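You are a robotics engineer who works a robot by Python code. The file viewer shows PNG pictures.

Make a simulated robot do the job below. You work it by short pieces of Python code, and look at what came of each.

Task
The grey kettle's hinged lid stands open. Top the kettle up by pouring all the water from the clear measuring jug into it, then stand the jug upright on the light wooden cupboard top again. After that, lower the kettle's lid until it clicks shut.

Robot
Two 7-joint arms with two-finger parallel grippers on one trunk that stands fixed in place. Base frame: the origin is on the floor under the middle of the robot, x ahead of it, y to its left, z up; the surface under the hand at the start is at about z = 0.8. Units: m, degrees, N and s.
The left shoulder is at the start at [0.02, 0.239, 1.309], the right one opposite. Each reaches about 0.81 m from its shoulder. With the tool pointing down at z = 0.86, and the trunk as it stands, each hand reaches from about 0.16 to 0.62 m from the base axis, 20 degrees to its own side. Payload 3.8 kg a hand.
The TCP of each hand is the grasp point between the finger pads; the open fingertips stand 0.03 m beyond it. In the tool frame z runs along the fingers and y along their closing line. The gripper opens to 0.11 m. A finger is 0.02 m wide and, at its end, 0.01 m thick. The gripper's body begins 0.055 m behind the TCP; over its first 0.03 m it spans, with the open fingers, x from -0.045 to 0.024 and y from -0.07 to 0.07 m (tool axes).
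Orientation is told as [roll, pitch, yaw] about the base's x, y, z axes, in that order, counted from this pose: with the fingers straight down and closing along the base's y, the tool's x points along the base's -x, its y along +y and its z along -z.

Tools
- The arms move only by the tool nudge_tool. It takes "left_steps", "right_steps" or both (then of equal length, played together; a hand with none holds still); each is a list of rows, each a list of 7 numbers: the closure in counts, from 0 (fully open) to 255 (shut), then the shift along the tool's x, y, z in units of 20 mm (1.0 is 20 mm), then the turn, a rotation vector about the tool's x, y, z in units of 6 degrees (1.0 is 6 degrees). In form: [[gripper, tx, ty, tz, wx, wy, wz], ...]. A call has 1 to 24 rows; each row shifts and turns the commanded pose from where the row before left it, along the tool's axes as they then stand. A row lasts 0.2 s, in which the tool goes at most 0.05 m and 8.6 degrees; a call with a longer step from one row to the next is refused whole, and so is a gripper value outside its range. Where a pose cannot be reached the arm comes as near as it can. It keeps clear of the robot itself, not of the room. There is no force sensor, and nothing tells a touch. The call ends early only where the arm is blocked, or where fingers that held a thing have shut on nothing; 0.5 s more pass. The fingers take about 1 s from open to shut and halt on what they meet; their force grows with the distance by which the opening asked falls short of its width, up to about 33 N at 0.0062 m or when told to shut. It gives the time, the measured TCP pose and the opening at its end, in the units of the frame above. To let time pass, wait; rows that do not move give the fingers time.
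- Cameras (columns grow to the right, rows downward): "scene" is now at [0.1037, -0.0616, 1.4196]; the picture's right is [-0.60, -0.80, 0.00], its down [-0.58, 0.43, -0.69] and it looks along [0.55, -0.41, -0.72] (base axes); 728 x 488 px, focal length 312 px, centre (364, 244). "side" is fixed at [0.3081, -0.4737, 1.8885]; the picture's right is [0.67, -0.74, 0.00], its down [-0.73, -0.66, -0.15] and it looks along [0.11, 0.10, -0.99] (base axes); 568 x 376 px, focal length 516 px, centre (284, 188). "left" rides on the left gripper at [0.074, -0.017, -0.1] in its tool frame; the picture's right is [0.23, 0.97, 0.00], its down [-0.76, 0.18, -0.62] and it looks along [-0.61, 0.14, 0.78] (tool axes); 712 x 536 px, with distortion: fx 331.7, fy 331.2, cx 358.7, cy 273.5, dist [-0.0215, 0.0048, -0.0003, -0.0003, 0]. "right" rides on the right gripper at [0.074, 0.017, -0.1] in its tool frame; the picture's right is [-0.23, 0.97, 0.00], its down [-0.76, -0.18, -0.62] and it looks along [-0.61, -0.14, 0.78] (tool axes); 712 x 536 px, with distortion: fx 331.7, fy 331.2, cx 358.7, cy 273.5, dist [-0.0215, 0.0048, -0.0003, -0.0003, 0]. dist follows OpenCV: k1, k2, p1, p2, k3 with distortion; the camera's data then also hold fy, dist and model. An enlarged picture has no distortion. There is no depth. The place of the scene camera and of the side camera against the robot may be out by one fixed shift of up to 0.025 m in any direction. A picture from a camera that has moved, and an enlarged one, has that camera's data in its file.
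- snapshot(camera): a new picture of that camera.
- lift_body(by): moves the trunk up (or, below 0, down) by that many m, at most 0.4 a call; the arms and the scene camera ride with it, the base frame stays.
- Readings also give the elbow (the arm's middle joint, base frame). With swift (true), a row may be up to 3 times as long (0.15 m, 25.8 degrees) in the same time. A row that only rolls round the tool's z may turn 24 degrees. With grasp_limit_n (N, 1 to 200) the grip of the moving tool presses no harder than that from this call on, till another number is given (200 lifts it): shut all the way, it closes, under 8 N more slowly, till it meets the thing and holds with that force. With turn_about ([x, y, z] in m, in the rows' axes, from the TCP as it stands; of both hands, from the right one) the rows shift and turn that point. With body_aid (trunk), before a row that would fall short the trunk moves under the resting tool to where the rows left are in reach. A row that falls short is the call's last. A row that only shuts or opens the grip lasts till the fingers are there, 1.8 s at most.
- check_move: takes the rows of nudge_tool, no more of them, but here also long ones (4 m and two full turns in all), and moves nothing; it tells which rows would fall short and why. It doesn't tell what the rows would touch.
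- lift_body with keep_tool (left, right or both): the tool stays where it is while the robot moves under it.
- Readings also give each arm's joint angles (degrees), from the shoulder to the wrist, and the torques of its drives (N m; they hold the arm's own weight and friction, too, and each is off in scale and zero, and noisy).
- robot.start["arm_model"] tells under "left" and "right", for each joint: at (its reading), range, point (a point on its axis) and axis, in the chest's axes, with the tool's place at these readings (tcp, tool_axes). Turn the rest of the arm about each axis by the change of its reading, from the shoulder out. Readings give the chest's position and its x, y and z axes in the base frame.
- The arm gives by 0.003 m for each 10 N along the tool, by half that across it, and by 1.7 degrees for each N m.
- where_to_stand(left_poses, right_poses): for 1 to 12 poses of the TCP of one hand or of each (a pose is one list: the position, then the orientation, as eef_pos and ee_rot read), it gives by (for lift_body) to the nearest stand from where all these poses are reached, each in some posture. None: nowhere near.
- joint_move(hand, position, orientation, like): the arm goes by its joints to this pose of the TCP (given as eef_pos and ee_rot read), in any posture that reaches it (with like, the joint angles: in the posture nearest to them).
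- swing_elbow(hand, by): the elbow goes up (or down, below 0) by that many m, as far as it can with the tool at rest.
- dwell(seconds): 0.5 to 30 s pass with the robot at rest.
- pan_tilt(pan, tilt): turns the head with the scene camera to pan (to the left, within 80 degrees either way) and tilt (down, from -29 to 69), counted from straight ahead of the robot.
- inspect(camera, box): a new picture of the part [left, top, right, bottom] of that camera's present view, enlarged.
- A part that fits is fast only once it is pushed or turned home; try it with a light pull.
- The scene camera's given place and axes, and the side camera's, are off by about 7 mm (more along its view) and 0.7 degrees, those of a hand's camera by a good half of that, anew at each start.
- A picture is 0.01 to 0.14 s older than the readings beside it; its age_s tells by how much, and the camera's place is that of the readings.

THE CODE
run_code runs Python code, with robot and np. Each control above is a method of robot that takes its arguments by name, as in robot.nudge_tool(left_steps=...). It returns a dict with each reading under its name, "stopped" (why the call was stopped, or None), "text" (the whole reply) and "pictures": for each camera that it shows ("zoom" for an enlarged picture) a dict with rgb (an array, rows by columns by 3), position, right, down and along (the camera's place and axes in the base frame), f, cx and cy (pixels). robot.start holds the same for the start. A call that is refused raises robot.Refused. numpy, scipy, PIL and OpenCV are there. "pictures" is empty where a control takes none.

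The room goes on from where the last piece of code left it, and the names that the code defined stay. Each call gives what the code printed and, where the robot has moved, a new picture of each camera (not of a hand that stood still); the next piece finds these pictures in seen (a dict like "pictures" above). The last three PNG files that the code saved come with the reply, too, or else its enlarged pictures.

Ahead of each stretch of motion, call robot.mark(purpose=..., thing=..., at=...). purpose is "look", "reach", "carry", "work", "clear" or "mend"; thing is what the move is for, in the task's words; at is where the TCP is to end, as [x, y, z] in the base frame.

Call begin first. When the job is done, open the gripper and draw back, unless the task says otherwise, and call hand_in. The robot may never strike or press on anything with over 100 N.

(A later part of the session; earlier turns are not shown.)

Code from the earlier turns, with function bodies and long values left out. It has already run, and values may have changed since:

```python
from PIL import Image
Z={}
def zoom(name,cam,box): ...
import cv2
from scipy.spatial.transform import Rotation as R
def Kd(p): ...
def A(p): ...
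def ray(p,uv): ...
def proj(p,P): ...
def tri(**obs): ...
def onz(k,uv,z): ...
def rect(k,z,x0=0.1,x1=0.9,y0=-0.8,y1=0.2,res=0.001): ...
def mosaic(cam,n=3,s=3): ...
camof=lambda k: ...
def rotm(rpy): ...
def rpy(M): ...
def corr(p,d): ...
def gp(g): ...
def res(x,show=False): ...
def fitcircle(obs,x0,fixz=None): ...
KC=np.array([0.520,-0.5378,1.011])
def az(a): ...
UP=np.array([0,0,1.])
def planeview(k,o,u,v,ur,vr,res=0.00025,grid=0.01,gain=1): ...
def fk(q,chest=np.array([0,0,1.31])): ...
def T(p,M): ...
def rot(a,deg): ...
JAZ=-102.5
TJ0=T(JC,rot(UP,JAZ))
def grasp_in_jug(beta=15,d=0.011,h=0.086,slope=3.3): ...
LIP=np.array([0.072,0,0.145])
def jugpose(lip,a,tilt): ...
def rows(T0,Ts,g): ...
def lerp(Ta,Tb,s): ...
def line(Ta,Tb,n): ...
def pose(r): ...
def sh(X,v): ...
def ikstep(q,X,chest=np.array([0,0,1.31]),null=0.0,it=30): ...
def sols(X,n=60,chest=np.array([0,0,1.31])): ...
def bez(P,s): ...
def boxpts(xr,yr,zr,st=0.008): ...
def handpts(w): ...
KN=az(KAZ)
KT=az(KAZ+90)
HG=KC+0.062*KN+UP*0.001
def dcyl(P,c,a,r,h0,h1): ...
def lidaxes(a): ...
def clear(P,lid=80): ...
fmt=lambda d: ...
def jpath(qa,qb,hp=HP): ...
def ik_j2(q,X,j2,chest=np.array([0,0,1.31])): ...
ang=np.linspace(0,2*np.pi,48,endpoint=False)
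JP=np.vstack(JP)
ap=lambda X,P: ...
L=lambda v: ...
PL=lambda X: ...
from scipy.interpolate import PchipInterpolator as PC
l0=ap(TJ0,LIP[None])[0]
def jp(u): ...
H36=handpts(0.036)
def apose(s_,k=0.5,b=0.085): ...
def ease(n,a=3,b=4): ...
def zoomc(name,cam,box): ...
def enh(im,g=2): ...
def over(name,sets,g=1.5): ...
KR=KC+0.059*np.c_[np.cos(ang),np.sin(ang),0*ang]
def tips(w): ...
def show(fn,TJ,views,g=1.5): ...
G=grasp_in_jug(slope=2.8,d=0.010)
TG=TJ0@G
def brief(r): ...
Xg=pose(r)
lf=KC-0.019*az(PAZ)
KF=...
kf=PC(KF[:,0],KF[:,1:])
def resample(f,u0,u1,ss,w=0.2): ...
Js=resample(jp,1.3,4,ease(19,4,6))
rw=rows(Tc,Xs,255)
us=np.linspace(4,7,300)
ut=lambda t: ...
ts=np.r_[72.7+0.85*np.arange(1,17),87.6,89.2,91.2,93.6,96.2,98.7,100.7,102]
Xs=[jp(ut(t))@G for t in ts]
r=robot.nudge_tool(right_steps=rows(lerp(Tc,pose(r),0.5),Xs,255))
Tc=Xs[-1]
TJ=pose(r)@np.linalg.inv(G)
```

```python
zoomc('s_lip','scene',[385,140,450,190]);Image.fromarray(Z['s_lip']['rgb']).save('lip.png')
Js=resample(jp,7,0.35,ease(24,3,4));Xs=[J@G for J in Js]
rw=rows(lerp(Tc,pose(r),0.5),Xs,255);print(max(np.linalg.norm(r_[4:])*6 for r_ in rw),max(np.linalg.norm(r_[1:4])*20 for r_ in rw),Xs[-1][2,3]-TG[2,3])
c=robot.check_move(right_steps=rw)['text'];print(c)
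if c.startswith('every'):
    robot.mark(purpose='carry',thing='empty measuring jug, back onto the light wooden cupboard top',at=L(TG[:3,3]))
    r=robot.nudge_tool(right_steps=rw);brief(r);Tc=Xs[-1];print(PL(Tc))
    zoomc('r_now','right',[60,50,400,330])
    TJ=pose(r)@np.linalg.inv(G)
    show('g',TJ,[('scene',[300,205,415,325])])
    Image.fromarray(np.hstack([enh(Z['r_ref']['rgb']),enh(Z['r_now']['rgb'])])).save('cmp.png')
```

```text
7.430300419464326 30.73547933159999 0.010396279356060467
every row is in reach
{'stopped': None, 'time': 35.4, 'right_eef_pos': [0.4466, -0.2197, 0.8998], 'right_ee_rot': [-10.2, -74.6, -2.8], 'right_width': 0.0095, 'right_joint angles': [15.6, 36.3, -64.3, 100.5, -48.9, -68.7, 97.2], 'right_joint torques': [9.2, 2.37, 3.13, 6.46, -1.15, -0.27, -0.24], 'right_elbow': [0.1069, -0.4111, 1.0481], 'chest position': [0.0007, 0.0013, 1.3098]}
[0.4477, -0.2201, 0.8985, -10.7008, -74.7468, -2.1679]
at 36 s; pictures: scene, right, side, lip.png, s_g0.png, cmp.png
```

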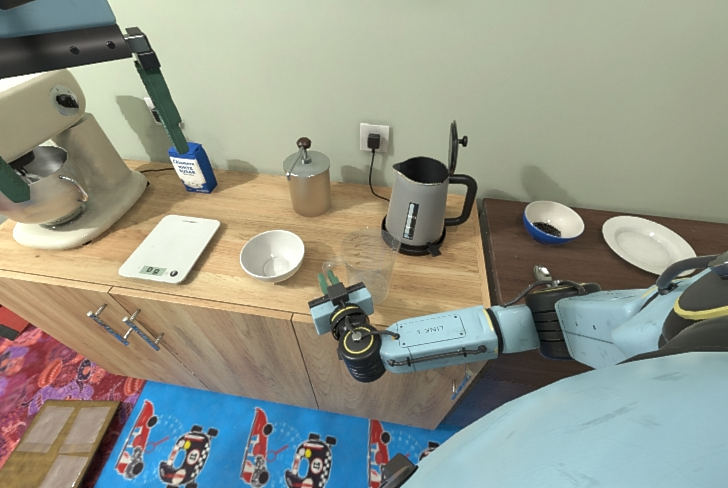

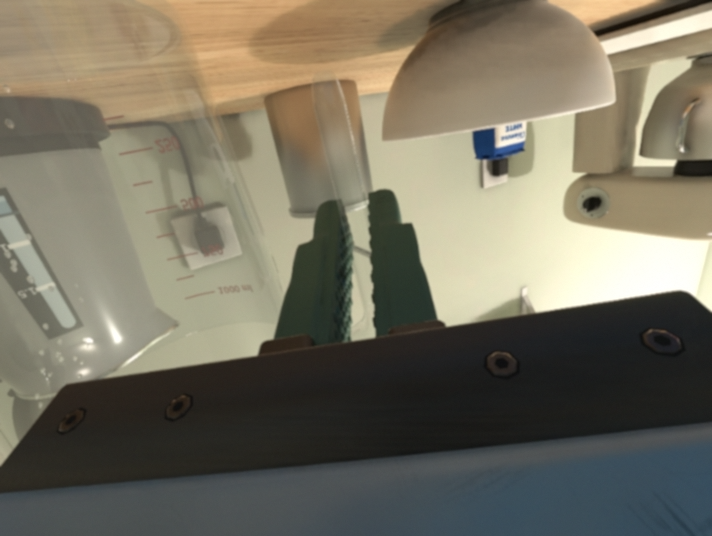

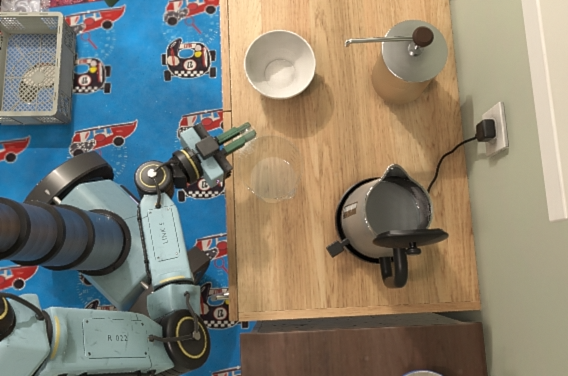

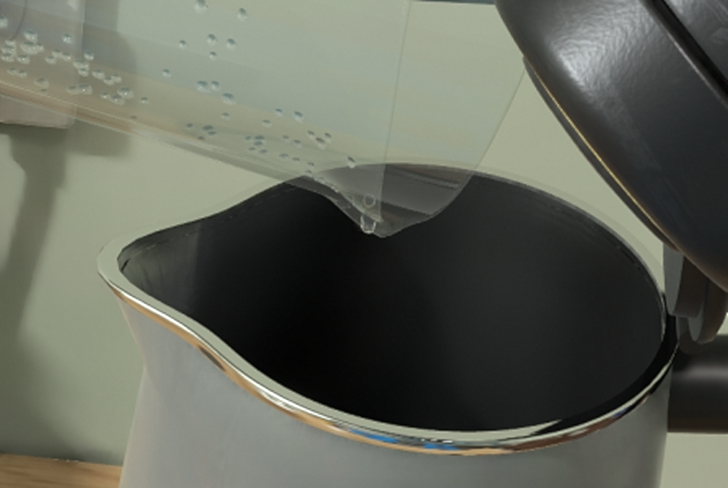

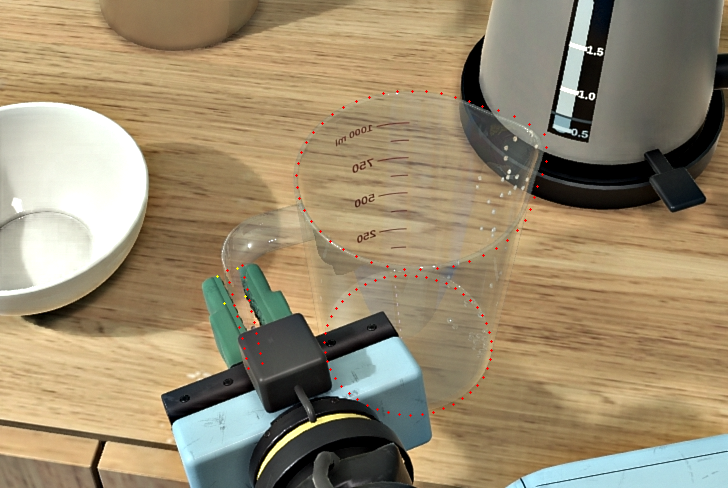

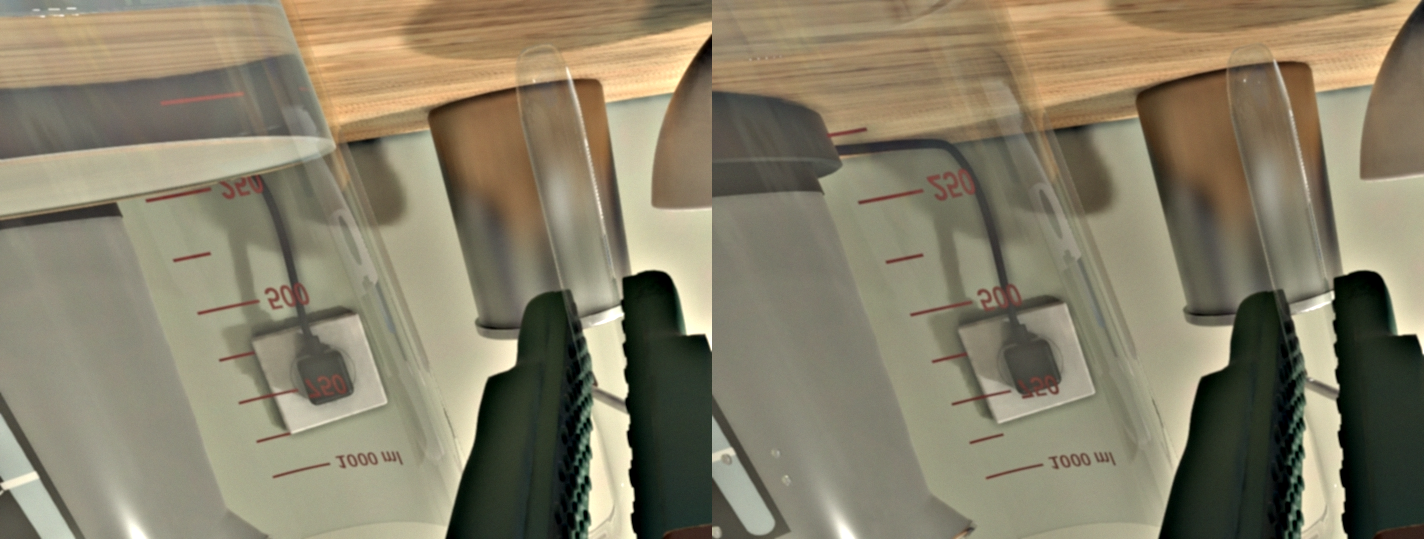

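```python
Ta=lerp(Tc,pose(r),0.7);Td=sh(Xg,UP*-0.0008)
Xs=[lerp(Ta,Td,s_) for s_ in ease(4,1,3)]+[Td]*3
r=robot.nudge_tool(right_steps=rows(Ta,Xs,[255]*4+[225,200,176]));brief(r);Tc=Td
show('h',TJ0,[('scene',[300,215,415,330])])
KU,KH=0.0757,0.0316
TIP=np.array([[x,y*s_,z] for x in (-.0095,.0095) for s_ in (-1,1) for y,z in ((0,0.03),(0.008,0.03),(0.0105,0.027))])
def toolM(a,p):
    z=az(a)*np.cos(np.radians(p))-UP*np.sin(np.radians(p));y=az(a+90);return np.array([np.cross(y,z),y,z]).T
def lidpose(a,off=0.0):
    u,n=lidaxes(a);s_=np.clip((80-a)/80,0,1)
    M=toolM(0-22*s_,22+36*s_)
    P=TIP@M.T;d=-P@n;w=np.exp((d-d.max())/0.005);c=(w@P)/w.sum();c=c-n*(c@n)-n*d.max()
    return T(HG+KU*u+(KH+off)*n-c,M)
H0=handpts(0.0)
for a in (80,60,40,20,0): print(a,PL(lidpose(a)),fmt(clear(ap(lidpose(a),H0),a)))
TB=sh(Td,-0.05*Td[:3,2]);TL=lidpose(80,0.02)
def transit(u):
    if u<=1: return lerp(Td,TB,u)
    s_=u-1;X=lerp(TB,TL,s_*s_*(3-2*s_))
    X[:3,3]=bez([TB[:3,3],TB[:3,3]-0.04*Td[:3,2]+UP*0.01,[0.35,-0.22,1.12],[0.36,-0.56,1.12],TL[:3,3]],s_);return X
TR=resample(transit,0,2,ease(23,6,4))
for X in TR[:12]+TR[-4:]: print(X[:3,3],fmt(clear(ap(X,H36))))
print(robot.check_move(right_steps=rows(Td,TR[::2]+[lidpose(a) for a in range(80,-1,-10)],176))['text'])
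```

```text
{'stopped': None, 'time': 37.4, 'right_eef_pos': [0.4474, -0.2212, 0.8865], 'right_ee_rot': [-10.7, -75.1, -2.3], 'right_width': 0.0344, 'right_joint angles': [15.3, 35.2, -64.5, 97.3, -50.8, -67.6, 99.3], 'right_joint torques': [8.25, 2.47, 2.55, 6.27, -0.91, -0.23, -0.04], 'right_elbow': [0.1056, -0.4015, 1.0423], 'chest position': [0.0005, 0.0014, 1.3098]}
80 [0.4328, -0.6013, 1.1017, 0.0, -68.0, -0.0] {'jug': 220, 'han': 356, 'ket': 73, 'lid': 22}
60 [0.4569, -0.579, 1.112, 0.0, -59.0, -5.5] {'jug': 200, 'han': 328, 'ket': 76, 'lid': 22}
40 [0.4815, -0.5575, 1.1107, 0.0, -50.0, -11.0] {'jug': 183, 'han': 300, 'ket': 72, 'lid': 22}
20 [0.5038, -0.5386, 1.0974, 0.0, -41.0, -16.5] {'jug': 166, 'han': 272, 'ket': 57, 'lid': 22}
0 [0.5212, -0.5248, 1.0741, -0.0, -32.0, -22.0] {'jug': 151, 'han': 247, 'ket': 32, 'lid': 23}
[ 0.4422 -0.2185  0.8881] {'jug': 5, 'han': 4, 'ket': 217, 'lid': 300}
[ 0.4327 -0.2162  0.8907] {'jug': 7, 'han': 4, 'ket': 221, 'lid': 303}
[ 0.4185 -0.2128  0.8946] {'jug': 12, 'han': 5, 'ket': 229, 'lid': 308}
[ 0.3999 -0.2083  0.8997] {'jug': 17, 'han': 19, 'ket': 239, 'lid': 316}
[ 0.3852 -0.2079  0.9197] {'jug': 19, 'han': 33, 'ket': 246, 'lid': 314}
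[ 0.376  -0.2158  0.9471] {'jug': 14, 'han': 38, 'ket': 245, 'lid': 300}
[ 0.3703 -0.2294  0.9731] {'jug': 13, 'han': 48, 'ket': 238, 'lid': 280}
[ 0.3666 -0.2474  0.9967] {'jug': 31, 'han': 60, 'ket': 225, 'lid': 257}
[ 0.3644 -0.2686  1.0177] {'jug': 52, 'han': 79, 'ket': 209, 'lid': 233}
[ 0.3632 -0.2923  1.036 ] {'jug': 69, 'han': 101, 'ket': 191, 'lid': 208}
[ 0.3629 -0.3177  1.0519] {'jug': 84, 'han': 124, 'ket': 173, 'lid': 182}
[ 0.3635 -0.3444  1.0655] {'jug': 98, 'han': 147, 'ket': 155, 'lid': 156}
[ 0.3972 -0.5759  1.1096] {'jug': 219, 'han': 347, 'ket': 87, 'lid': 19}
[ 0.4059 -0.5967  1.1082] {'jug': 230, 'han': 363, 'ket': 84, 'lid': 26}
[ 0.4137 -0.6094  1.1064] {'jug': 236, 'han': 371, 'ket': 81, 'lid': 29}
[ 0.4186 -0.615   1.1052] {'jug': 238, 'han': 374, 'ket': 80, 'lid': 29}
every row is in reach
at 37 s; pictures: scene, right, side, s_h0.png
```

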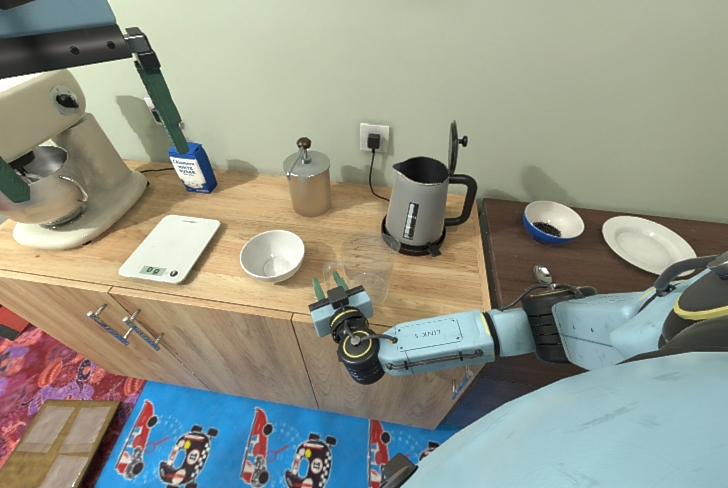

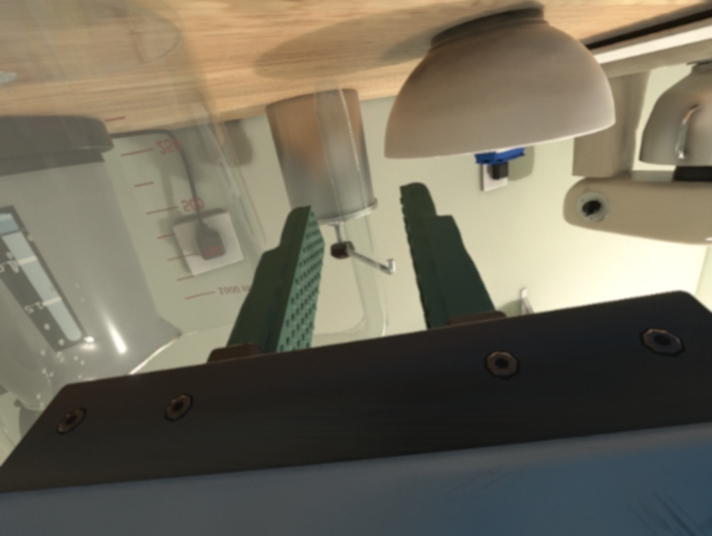

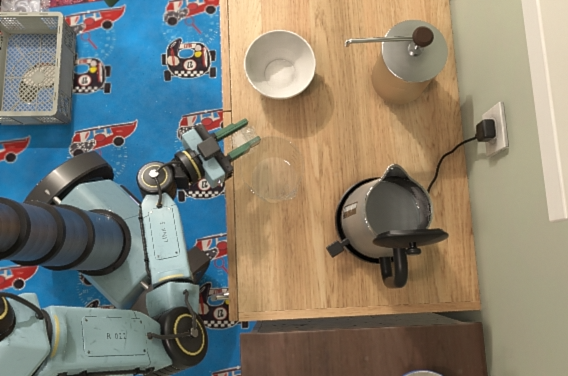

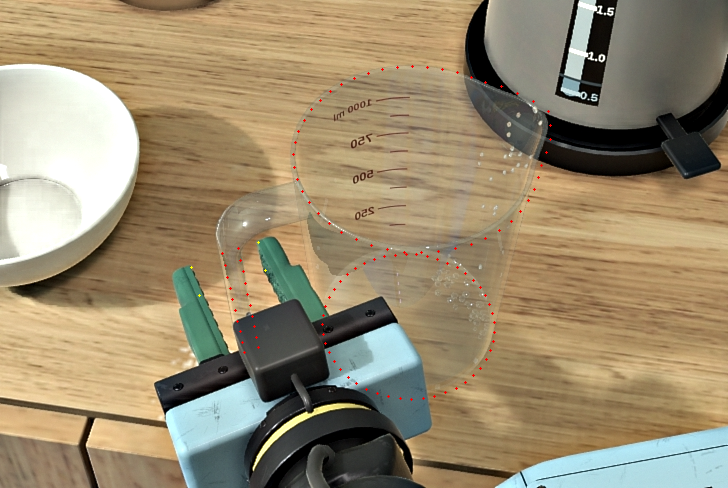

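```python
TB=sh(Td,-0.055*Td[:3,2]+0.003*Td[:3,1])
def transit(s_):
    X=lerp(TB,TL,s_*s_*(3-2*s_))
    X[:3,3]=bez([TB[:3,3],TB[:3,3]-0.03*Td[:3,2]+UP*0.04,[0.36,-0.21,1.11],[0.355,-0.58,1.115],TL[:3,3]],s_);return X
TR=resample(transit,0,1,ease(18,3,4))
print(fmt(clear(np.vstack([ap(transit(s_),H36 if s_<.6 else H0) for s_ in np.linspace(0,1,60)]))))
gs=np.clip(176+(np.arange(18)-3)*12,176,255)
c=robot.check_move(right_steps=rows(Td,[TB]+TR+[lidpose(a) for a in range(80,-1,-20)],176))['text'];print(c)
if c.startswith('every'):
    robot.mark(purpose='clear',thing='clear measuring jug',at=L(TB[:3,3]))
    r=robot.nudge_tool(right_steps=rows(lerp(Tc,pose(r),0.7),[lerp(Td,TB,s_) for s_ in ease(4,2,1)],176))
    robot.mark(purpose='reach',thing="knob of the kettle's open lid",at=L(TL[:3,3]))
    r=robot.nudge_tool(right_steps=rows(lerp(TB,pose(r),0.7),TR,gs));brief(r);Tc=TL;print(PL(TL))
def lidpts(a):
    u,n=lidaxes(a);c=np.cos(ang)[:,None]*u+np.sin(ang)[:,None]*KT
    return np.vstack([HG+0.0635*u+0.062*c+0.002*n,(HG+KU*u+(KH-0.005)*n+0.0115*c)[::4],HG+KU*u+KH*n])
def showl(fn,a,views,g=1,ov=True):
    X=pose(r)
    for i,(cam,box) in enumerate(views):
        n={'scene':'s','side':'d','right':'r','left':'l'}[cam]+'_'+fn+str(i);zoomc(n,cam,box)
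        im=over(n,[(lidpts(a),(255,0,0)),(ap(X,TIP),(255,255,0)),(KR,(0,255,0))] if ov else [],g)
        Image.fromarray(im).save(n+'.png')
showl('i',80,[('scene',[385,105,525,200]),('side',[335,165,465,295]),('right',[250,20,650,330])])
```

```text
{'jug': 16, 'han': 22, 'ket': 84, 'lid': 22}
every row is in reach
{'stopped': None, 'time': 44.5, 'right_eef_pos': [0.419, -0.6156, 1.1026], 'right_ee_rot': [0.5, -68.0, -0.8], 'right_width': 0.0002, 'right_joint angles': [103.5, 104.5, -124.1, 96.7, -25.1, 5.3, 107.2], 'right_joint torques': [3.81, -2.34, 5.4, 0.56, 0.04, -0.38, -0.04], 'right_elbow': [-0.0314, -0.5581, 1.2776], 'chest position': [0.0006, 0.0002, 1.3088]}
[0.4186, -0.615, 1.1052, 0.0, -68.0, -0.0]
at 44 s; pictures: scene, right, side, s_i0.png, d_i1.png, r_i2.png
```

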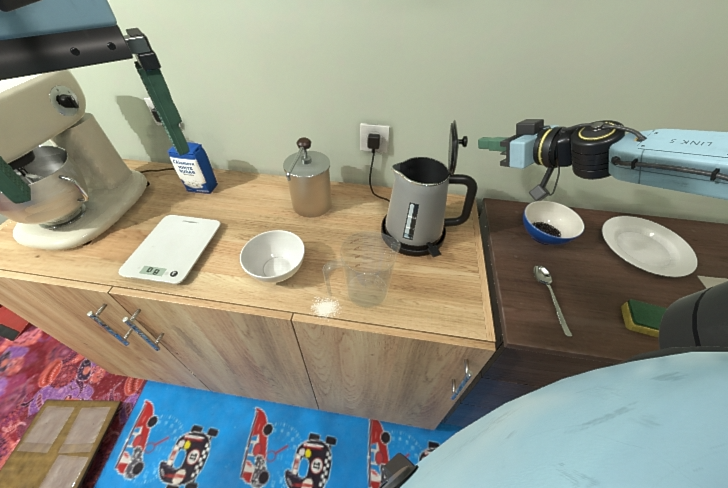

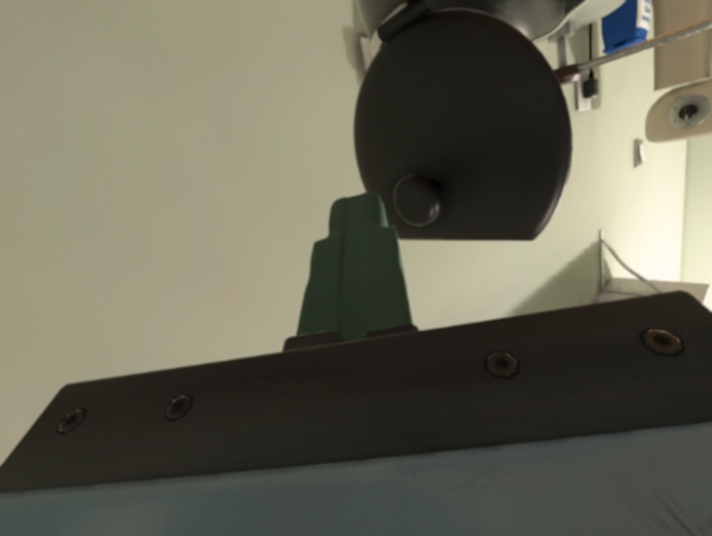

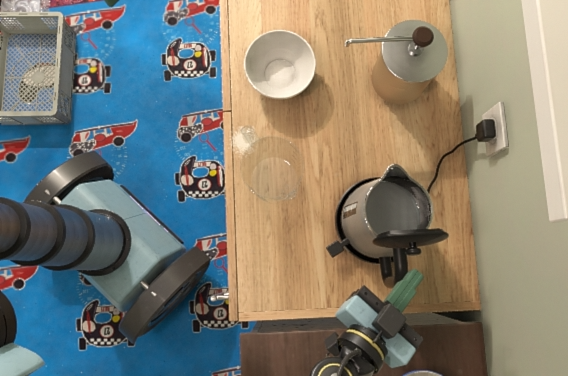

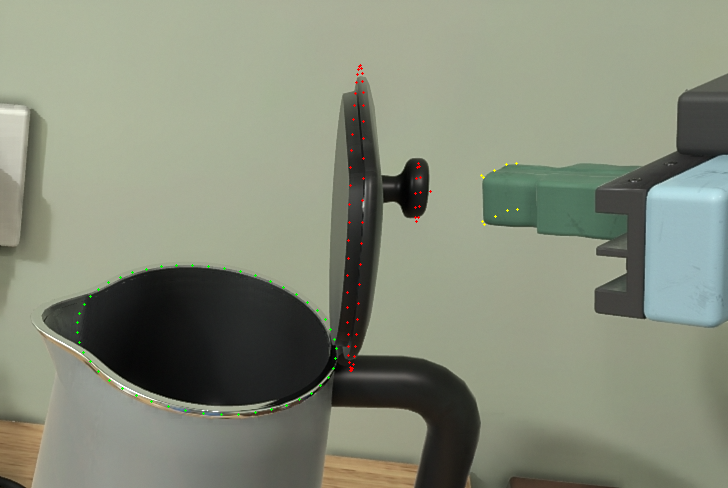

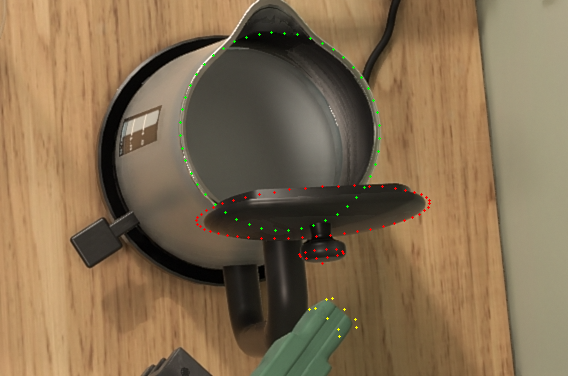

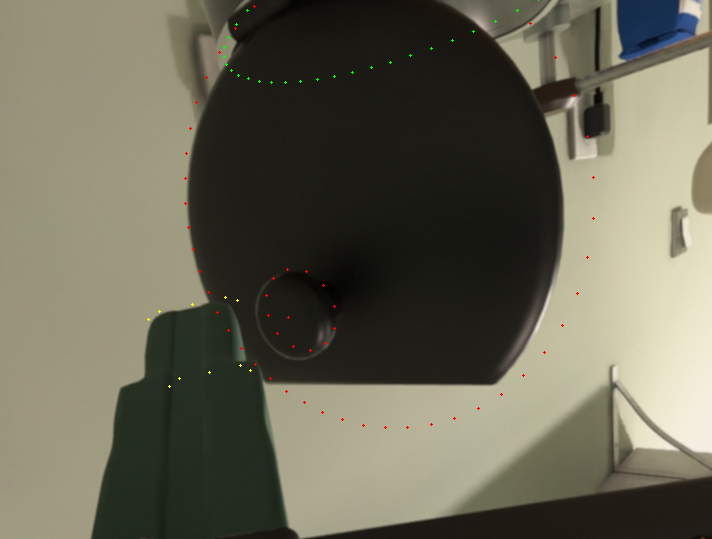

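```python
KU=0.0765
Xs=[lidpose(80,0.013),lidpose(80,0.005),lidpose(79)]+[lidpose(79-67*s_) for s_ in ease(14,1.3,2)]
rw=rows(lerp(Tc,pose(r),0.7),Xs,255)
c=robot.check_move(right_steps=rw+rows(Xs[-1],[lidpose(0,-0.005)],255))['text'];print(c)
if c.startswith('every'):
    robot.mark(purpose='work',thing="lower the kettle's lid until it clicks shut",at=L(lidpose(0)[:3,3]))
    r=robot.nudge_tool(right_steps=rw);brief(r);Tc=Xs[-1];print(PL(Tc))
showl('j',12,[('scene',[375,110,495,200]),('side',[335,155,465,285]),('right',[150,0,600,330])])
```

```text
every row is in reach
{'stopped': None, 'time': 48.5, 'right_eef_pos': [0.5121, -0.5315, 1.0873], 'right_ee_rot': [0.4, -37.3, -19.1], 'right_width': 0.0002, 'right_joint angles': [-43.4, 136.1, -6.6, 94.2, 64.3, -9.8, 86.5], 'right_joint torques': [13.8, 5.92, 2.06, -5.49, -0.16, -0.05, -0.04], 'right_elbow': [0.1985, -0.4638, 1.4534], 'chest position': [-0.0007, 0.0006, 1.3079]}
[0.512, -0.5317, 1.0893, 0.0, -37.4, -18.7]
at 49 s; pictures: scene, right, side, s_j0.png, d_j1.png, r_j2.png
```

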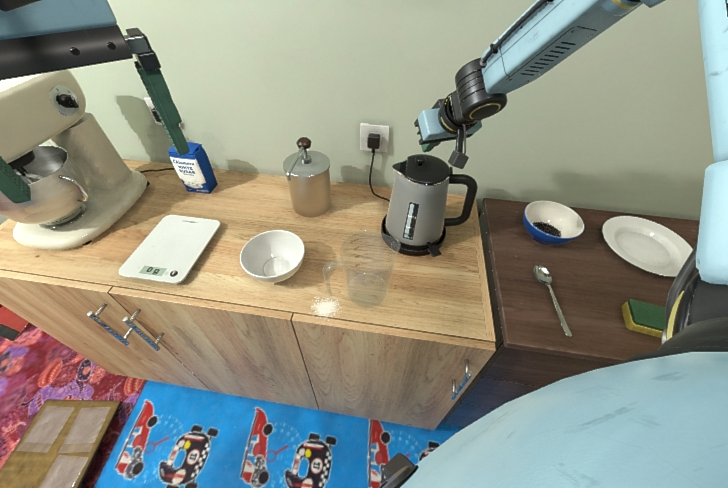

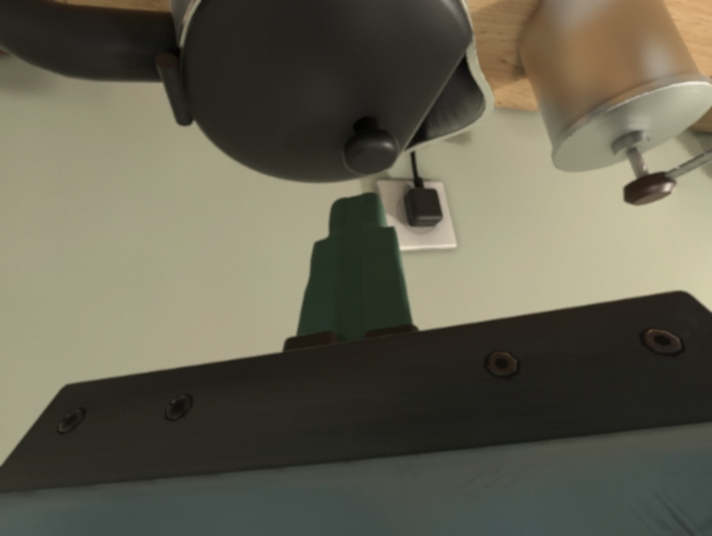

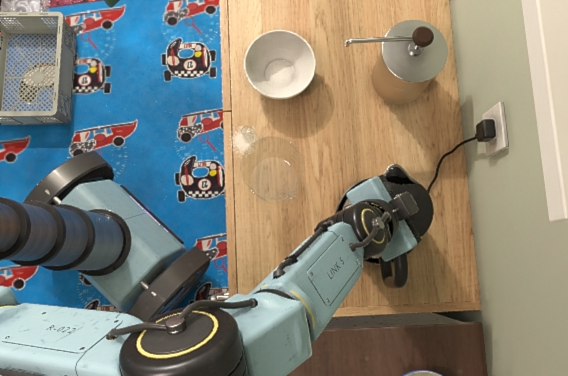

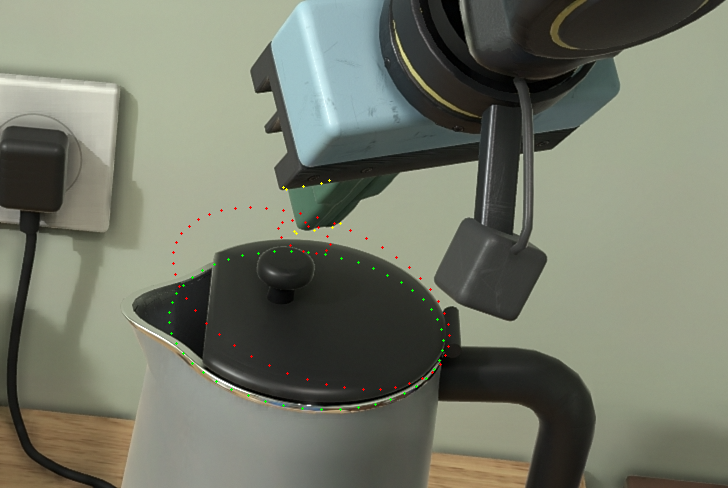

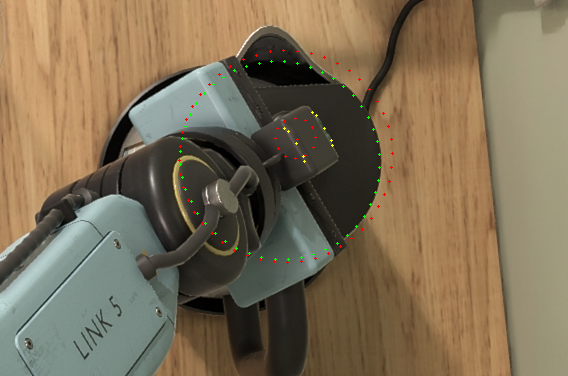

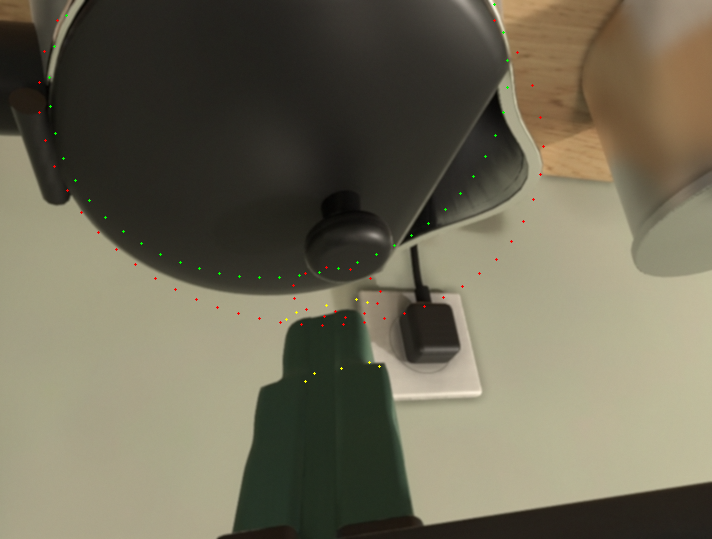

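```python
P,e=tri(s_j0=(285.5,269),r_j2=(349,246));print(P,e,(P-KC)@KN,(P-KC)@KT)
print('open knob',tri(s_i0=(415,187),d_i1=(323,250),r_i2=(297,315)))
showl('k',0,[('scene',[388,146,458,192]),('right',[140,0,510,220])],ov=False)
r_free=r
```

```text
[ 0.5287 -0.5283  1.0388] [np.float64(0.4), np.float64(0.4)] -0.012865159042647257 -0.000732891344452426
open knob (array([ 0.4681, -0.5899,  1.0924]), [np.float64(0.3), np.float64(0.9), np.float64(0.8)])
at 49 s; pictures: s_k0.png, r_k1.png
```

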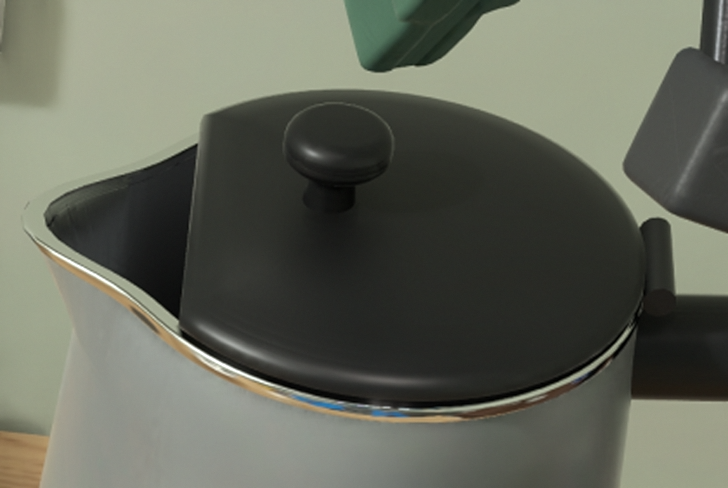

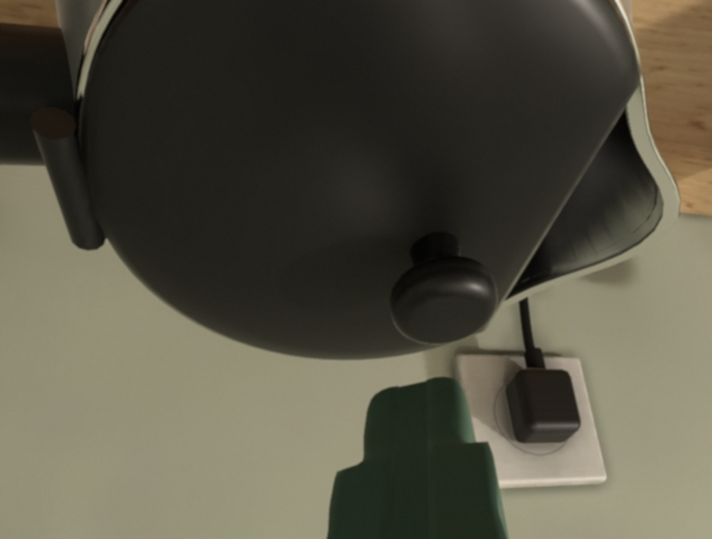

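```python
KU=0.0752
Xs=[lidpose(8),lidpose(4),lidpose(1.5),lidpose(0,-0.001),lidpose(0,-0.003),lidpose(0,-0.0045)]
r=robot.nudge_tool(right_steps=rows(pose(r),Xs,255));brief(r);Tc=Xs[-1];print(PL(Tc))
def force(r,r0):
    q=np.array(r['right_joint angles']);J=np.zeros((3,7));tip=lambda q:fk(q)[0]+0.03*fk(q)[1][:,2]
    for i in range(7):
        d=q.copy();d[i]+=0.05;J[:,i]=(tip(d)-tip(q))/np.radians(0.05)
    return np.linalg.lstsq(J.T,np.array(r['right_joint torques'])-r0['right_joint torques'],rcond=None)[0]
print('force',force(r,r_free))
showl('l',0,[('scene',[388,146,458,192]),('right',[140,0,510,260])],ov=False)
```

```text
{'stopped': None, 'time': 50.2, 'right_eef_pos': [0.5204, -0.5237, 1.0729], 'right_ee_rot': [-0.3, -32.4, -21.5], 'right_width': 0.0002, 'right_joint angles': [-48.6, 134.4, 1.4, 89.3, 90.0, -17.2, 61.5], 'right_joint torques': [11.23, 4.37, 1.6, -3.01, -0.11, 0.18, -0.01], 'right_elbow': [0.2072, -0.47, 1.4376], 'chest position': [-0.0007, -0.0, 1.3097]}
[0.5208, -0.5251, 1.0696, -0.0, -32.0, -22.0]
force [-1.7416  2.2208 -4.4508]
at 50 s; pictures: scene, right, side, s_l0.png, r_l1.png
```

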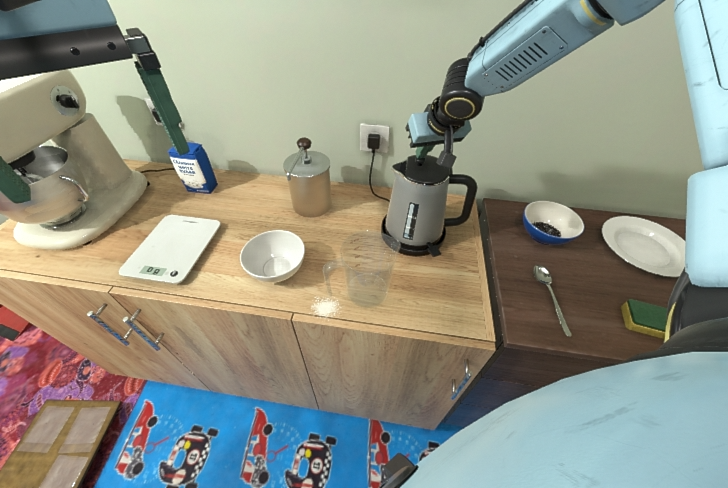

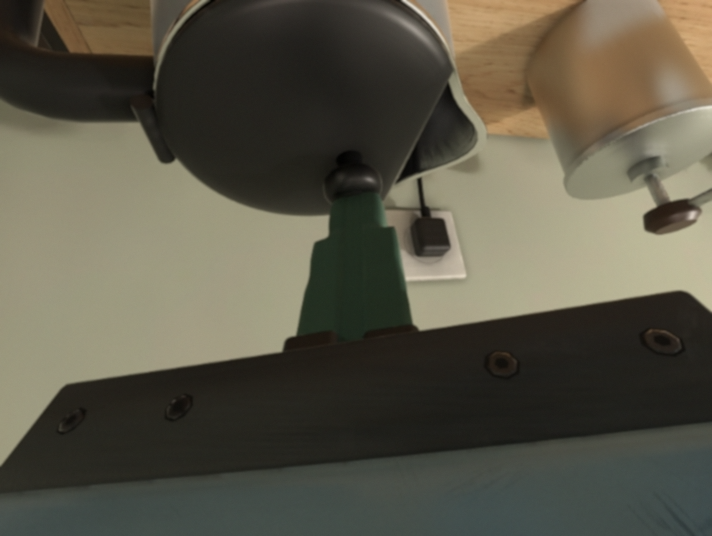

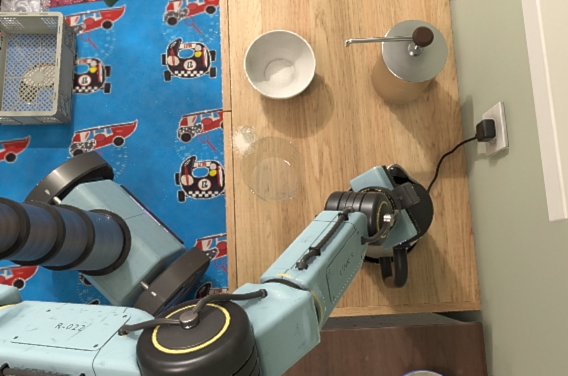

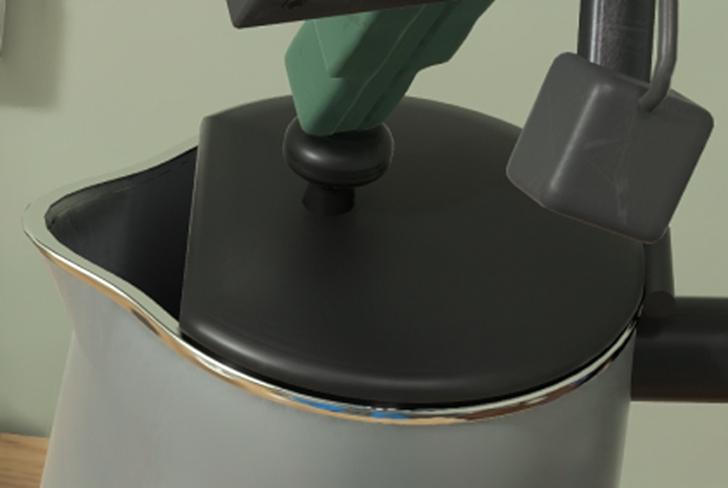

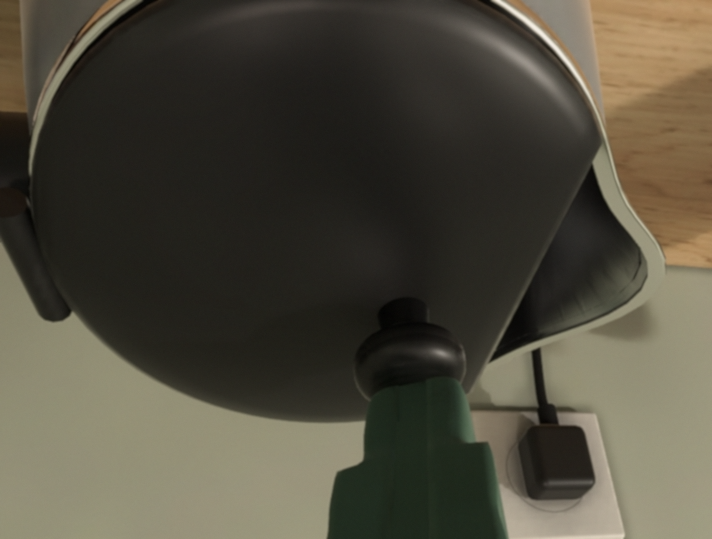

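```python
h,e=tri(s_k0=(659,302),r_k1=(53,122));print('hinge',h,e,(h-KC)@KN,(h-KC)@KT)
for nm,P in (('open',np.array([0.4681,-0.5899,1.0924])),('shut',np.array([0.5287,-0.5283,1.0388]))):
    d=P-h;print(nm,np.hypot(d@KN,d[2]),np.degrees(np.arctan2(d[2],-d@KN)))
X=pose(r);Xs=[sh(X,UP*-0.0017*i) for i in (1,2,3)]
r=robot.nudge_tool(right_steps=rows(X,Xs,255));brief(r)
print('force',force(r,r_free))
showl('m',0,[('scene',[388,146,458,192])],ov=False)
def shift(a,b,box):
    x0,y0,x1,y1=box;g=lambda k:cv2.resize(cv2.cvtColor(Z[k]['rgb'],cv2.COLOR_RGB2GRAY),None,fx=4,fy=4,interpolation=cv2.INTER_CUBIC)
    m=cv2.matchTemplate(g(b)[4*(y0-20):4*(y1+20),4*(x0-20):4*(x1+20)],g(a)[4*y0:4*y1,4*x0:4*x1],cv2.TM_CCOEFF_NORMED)
    _,v,_,p=cv2.minMaxLoc(m);return (p[0]/4-20,p[1]/4-20,round(v,2))
for k in ('s_l0','s_m0'): print(k,'spout',shift('s_k0',k,(21,180,100,280)),'knob',shift('s_k0',k,(280,145,395,215)),'edge',shift('s_k0',k,(195,100,260,135)))
gam=lambda k:(255*(Z[k]['rgb'][60:460]/255.)**0.55).astype(np.uint8)
Image.fromarray(np.vstack([gam('s_k0'),gam('s_m0')])).save('cmp.png')
```

```text
hinge [ 0.4677 -0.5731  1.0145] [np.float64(0.2), np.float64(0.2)] 0.062117973786183306 -0.010948579593816628
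open 0.07877535457104148 98.3262797026864
shut 0.07882894980226793 17.988946146058876
{'stopped': None, 'time': 51.0, 'right_eef_pos': [0.5204, -0.5236, 1.0728], 'right_ee_rot': [-0.4, -32.6, -21.4], 'right_width': 0.0002, 'right_joint angles': [-48.9, 131.6, 4.8, 89.3, 86.5, -20.3, 62.0], 'right_joint torques': [8.64, 3.7, 1.4, -1.21, 0.06, 0.07, -0.04], 'right_elbow': [0.2044, -0.4777, 1.4307], 'chest position': [-0.0007, 0.0013, 1.3089]}
force [-0.9259  4.1161 -9.7698]
s_l0 spout (0.25, 2.0, 1.0) knob (-0.25, 2.25, 0.98) edge (0.0, 2.25, 1.0)
s_m0 spout (-1.0, 1.0, 1.0) knob (-1.75, 1.0, 0.98) edge (-1.25, 1.25, 1.0)
at 51 s; pictures: scene, side, s_m0.png, cmp.png
```

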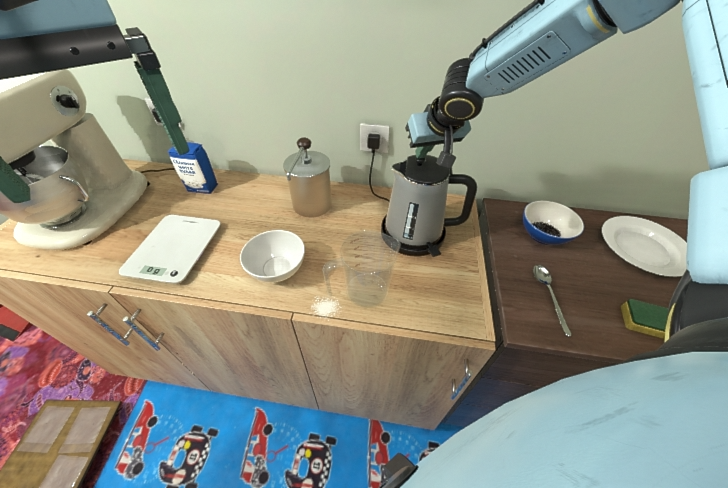

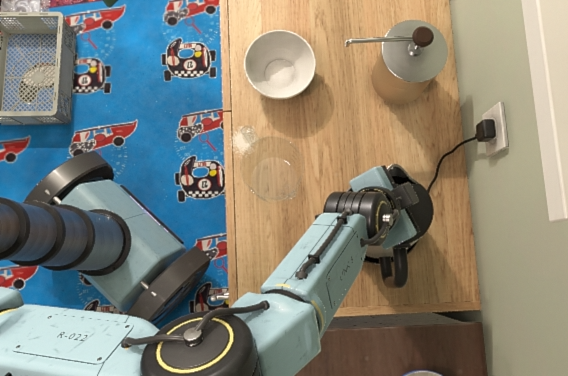

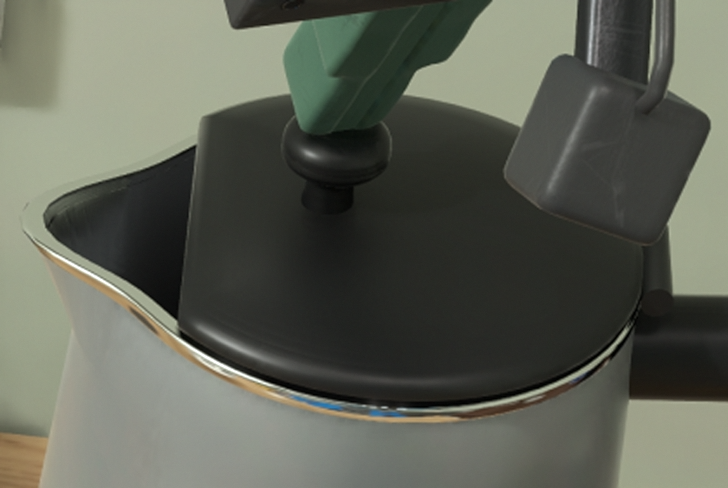

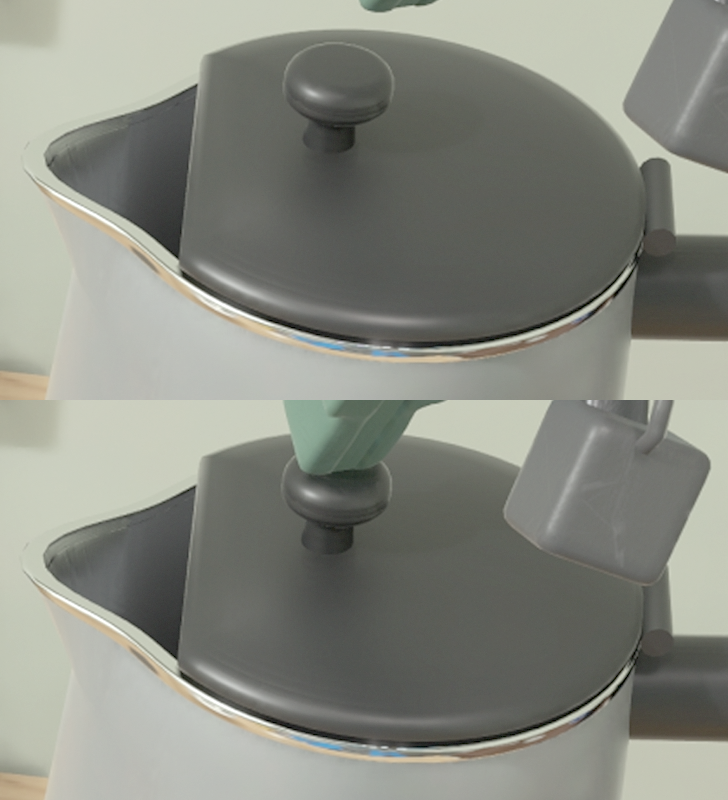

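```python
def unwrap(k,rad=0.0585,a0=40,a1=225):
    a=np.radians(np.linspace(a0,a1,1200));z=np.arange(1.03,0.998,-0.0001)
    Aa,Zz=np.meshgrid(a,z);P=np.stack([KC[0]+rad*np.cos(Aa),KC[1]+rad*np.sin(Aa),Zz],-1)
    uv=proj(Z[k],P.reshape(-1,3)).reshape(*Aa.shape,2).astype(np.float32)-0.5
    im=(255*(cv2.remap(Z[k]['rgb'],uv[...,0],uv[...,1],cv2.INTER_CUBIC)/255.)**0.55).astype(np.uint8)
    im[::50,::10]=(255,0,0);return im
Image.fromarray(np.vstack([unwrap('s_m0'),unwrap('r_l1')])).save('a.png')
# open angle, from the flat underside seen nearly edge-on at the start
for nm,o in dict(near=dict(s_i0=(366,166),r_i2=(497,383)),).items():
    P,e=tri(**o);print(nm,P,e,(P-h)@KN,(P-h)[2],np.degrees(np.arctan2((P-h)[2],-(P-h)@KN)))
for nm,o in dict(near=dict(s_k0=(180,322),r_k1=(639,85)),far=dict(s_k0=(202,116),r_k1=(486,328))).items():
    P,e=tri(**o);print(nm,P,e,(P-h)@KN,(P-h)[2],np.degrees(np.arctan2((P-h)[2],-(P-h)@KN)))
```

```text
near [ 0.4609 -0.5428  1.1199] [np.float64(0.2), np.float64(0.2)] -0.016108960472873794 0.10546975661124436 81.3160207701312
near [ 0.5232 -0.4798  1.0163] [np.float64(1.2), np.float64(1.2)] -0.10465039743486307 0.0018209741716261885 0.9968773080958228
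far [ 0.5785 -0.536   1.018 ] [np.float64(0.3), np.float64(0.3)] -0.10542376623047583 0.0035500581186087565 1.9286591979202534
at 51 s; pictures: a.png
```

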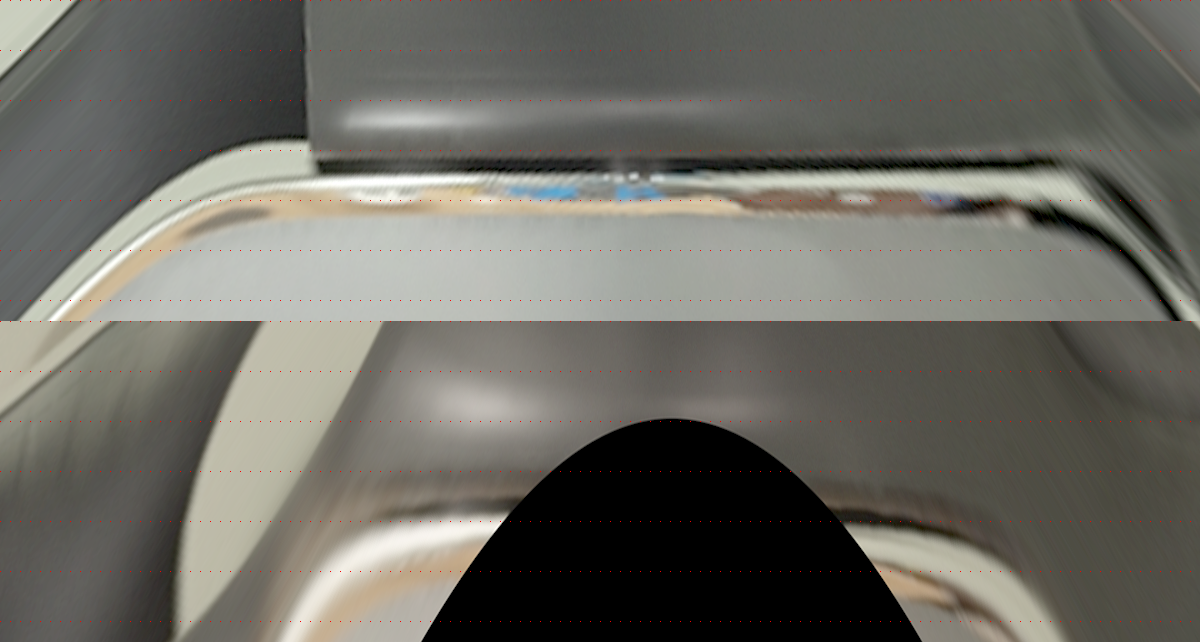

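```python
X=pose(r);TE=T([0.43,-0.485,1.19],X[:3,:3])
Xs=[T(bez([X[:3,3],X[:3,3]+UP*0.07,TE[:3,3]],s_),X[:3,:3]) for s_ in ease(9,2,3)]
rw=rows(X,Xs,[255,255,210,160,110,60,10,0,0])
c=robot.check_move(right_steps=rw)['text'];print(c)
if c.startswith('every'):
    robot.mark(purpose='clear',thing="kettle's shut lid",at=L(TE[:3,3]))
    r=robot.nudge_tool(right_steps=rw);brief(r)
    showl('n',0,[('scene',[388,146,458,192]),('scene',[295,145,515,325]),('side',[225,110,480,310])],ov=False)
    print('spout',shift('s_k0','s_n0',(21,180,100,280)),'knob',shift('s_k0','s_n0',(280,145,395,215)))
```

```text
every row is in reach
{'stopped': None, 'time': 53.1, 'right_eef_pos': [0.4298, -0.4869, 1.1829], 'right_ee_rot': [-0.4, -32.3, -21.6], 'right_width': 0.1102, 'right_joint angles': [-11.5, 131.5, -12.3, 115.6, 85.8, -31.9, 64.0], 'right_joint torques': [8.51, 7.51, 3.6, -4.95, -0.23, 0.19, -0.02], 'right_elbow': [0.0889, -0.4875, 1.5072], 'chest position': [-0.0, 0.0002, 1.3099]}
spout (-0.75, 2.5, 1.0) knob (-0.75, 2.75, 0.99)
at 53 s; pictures: scene, right, side, s_n0.png, s_n1.png, d_n2.png
```

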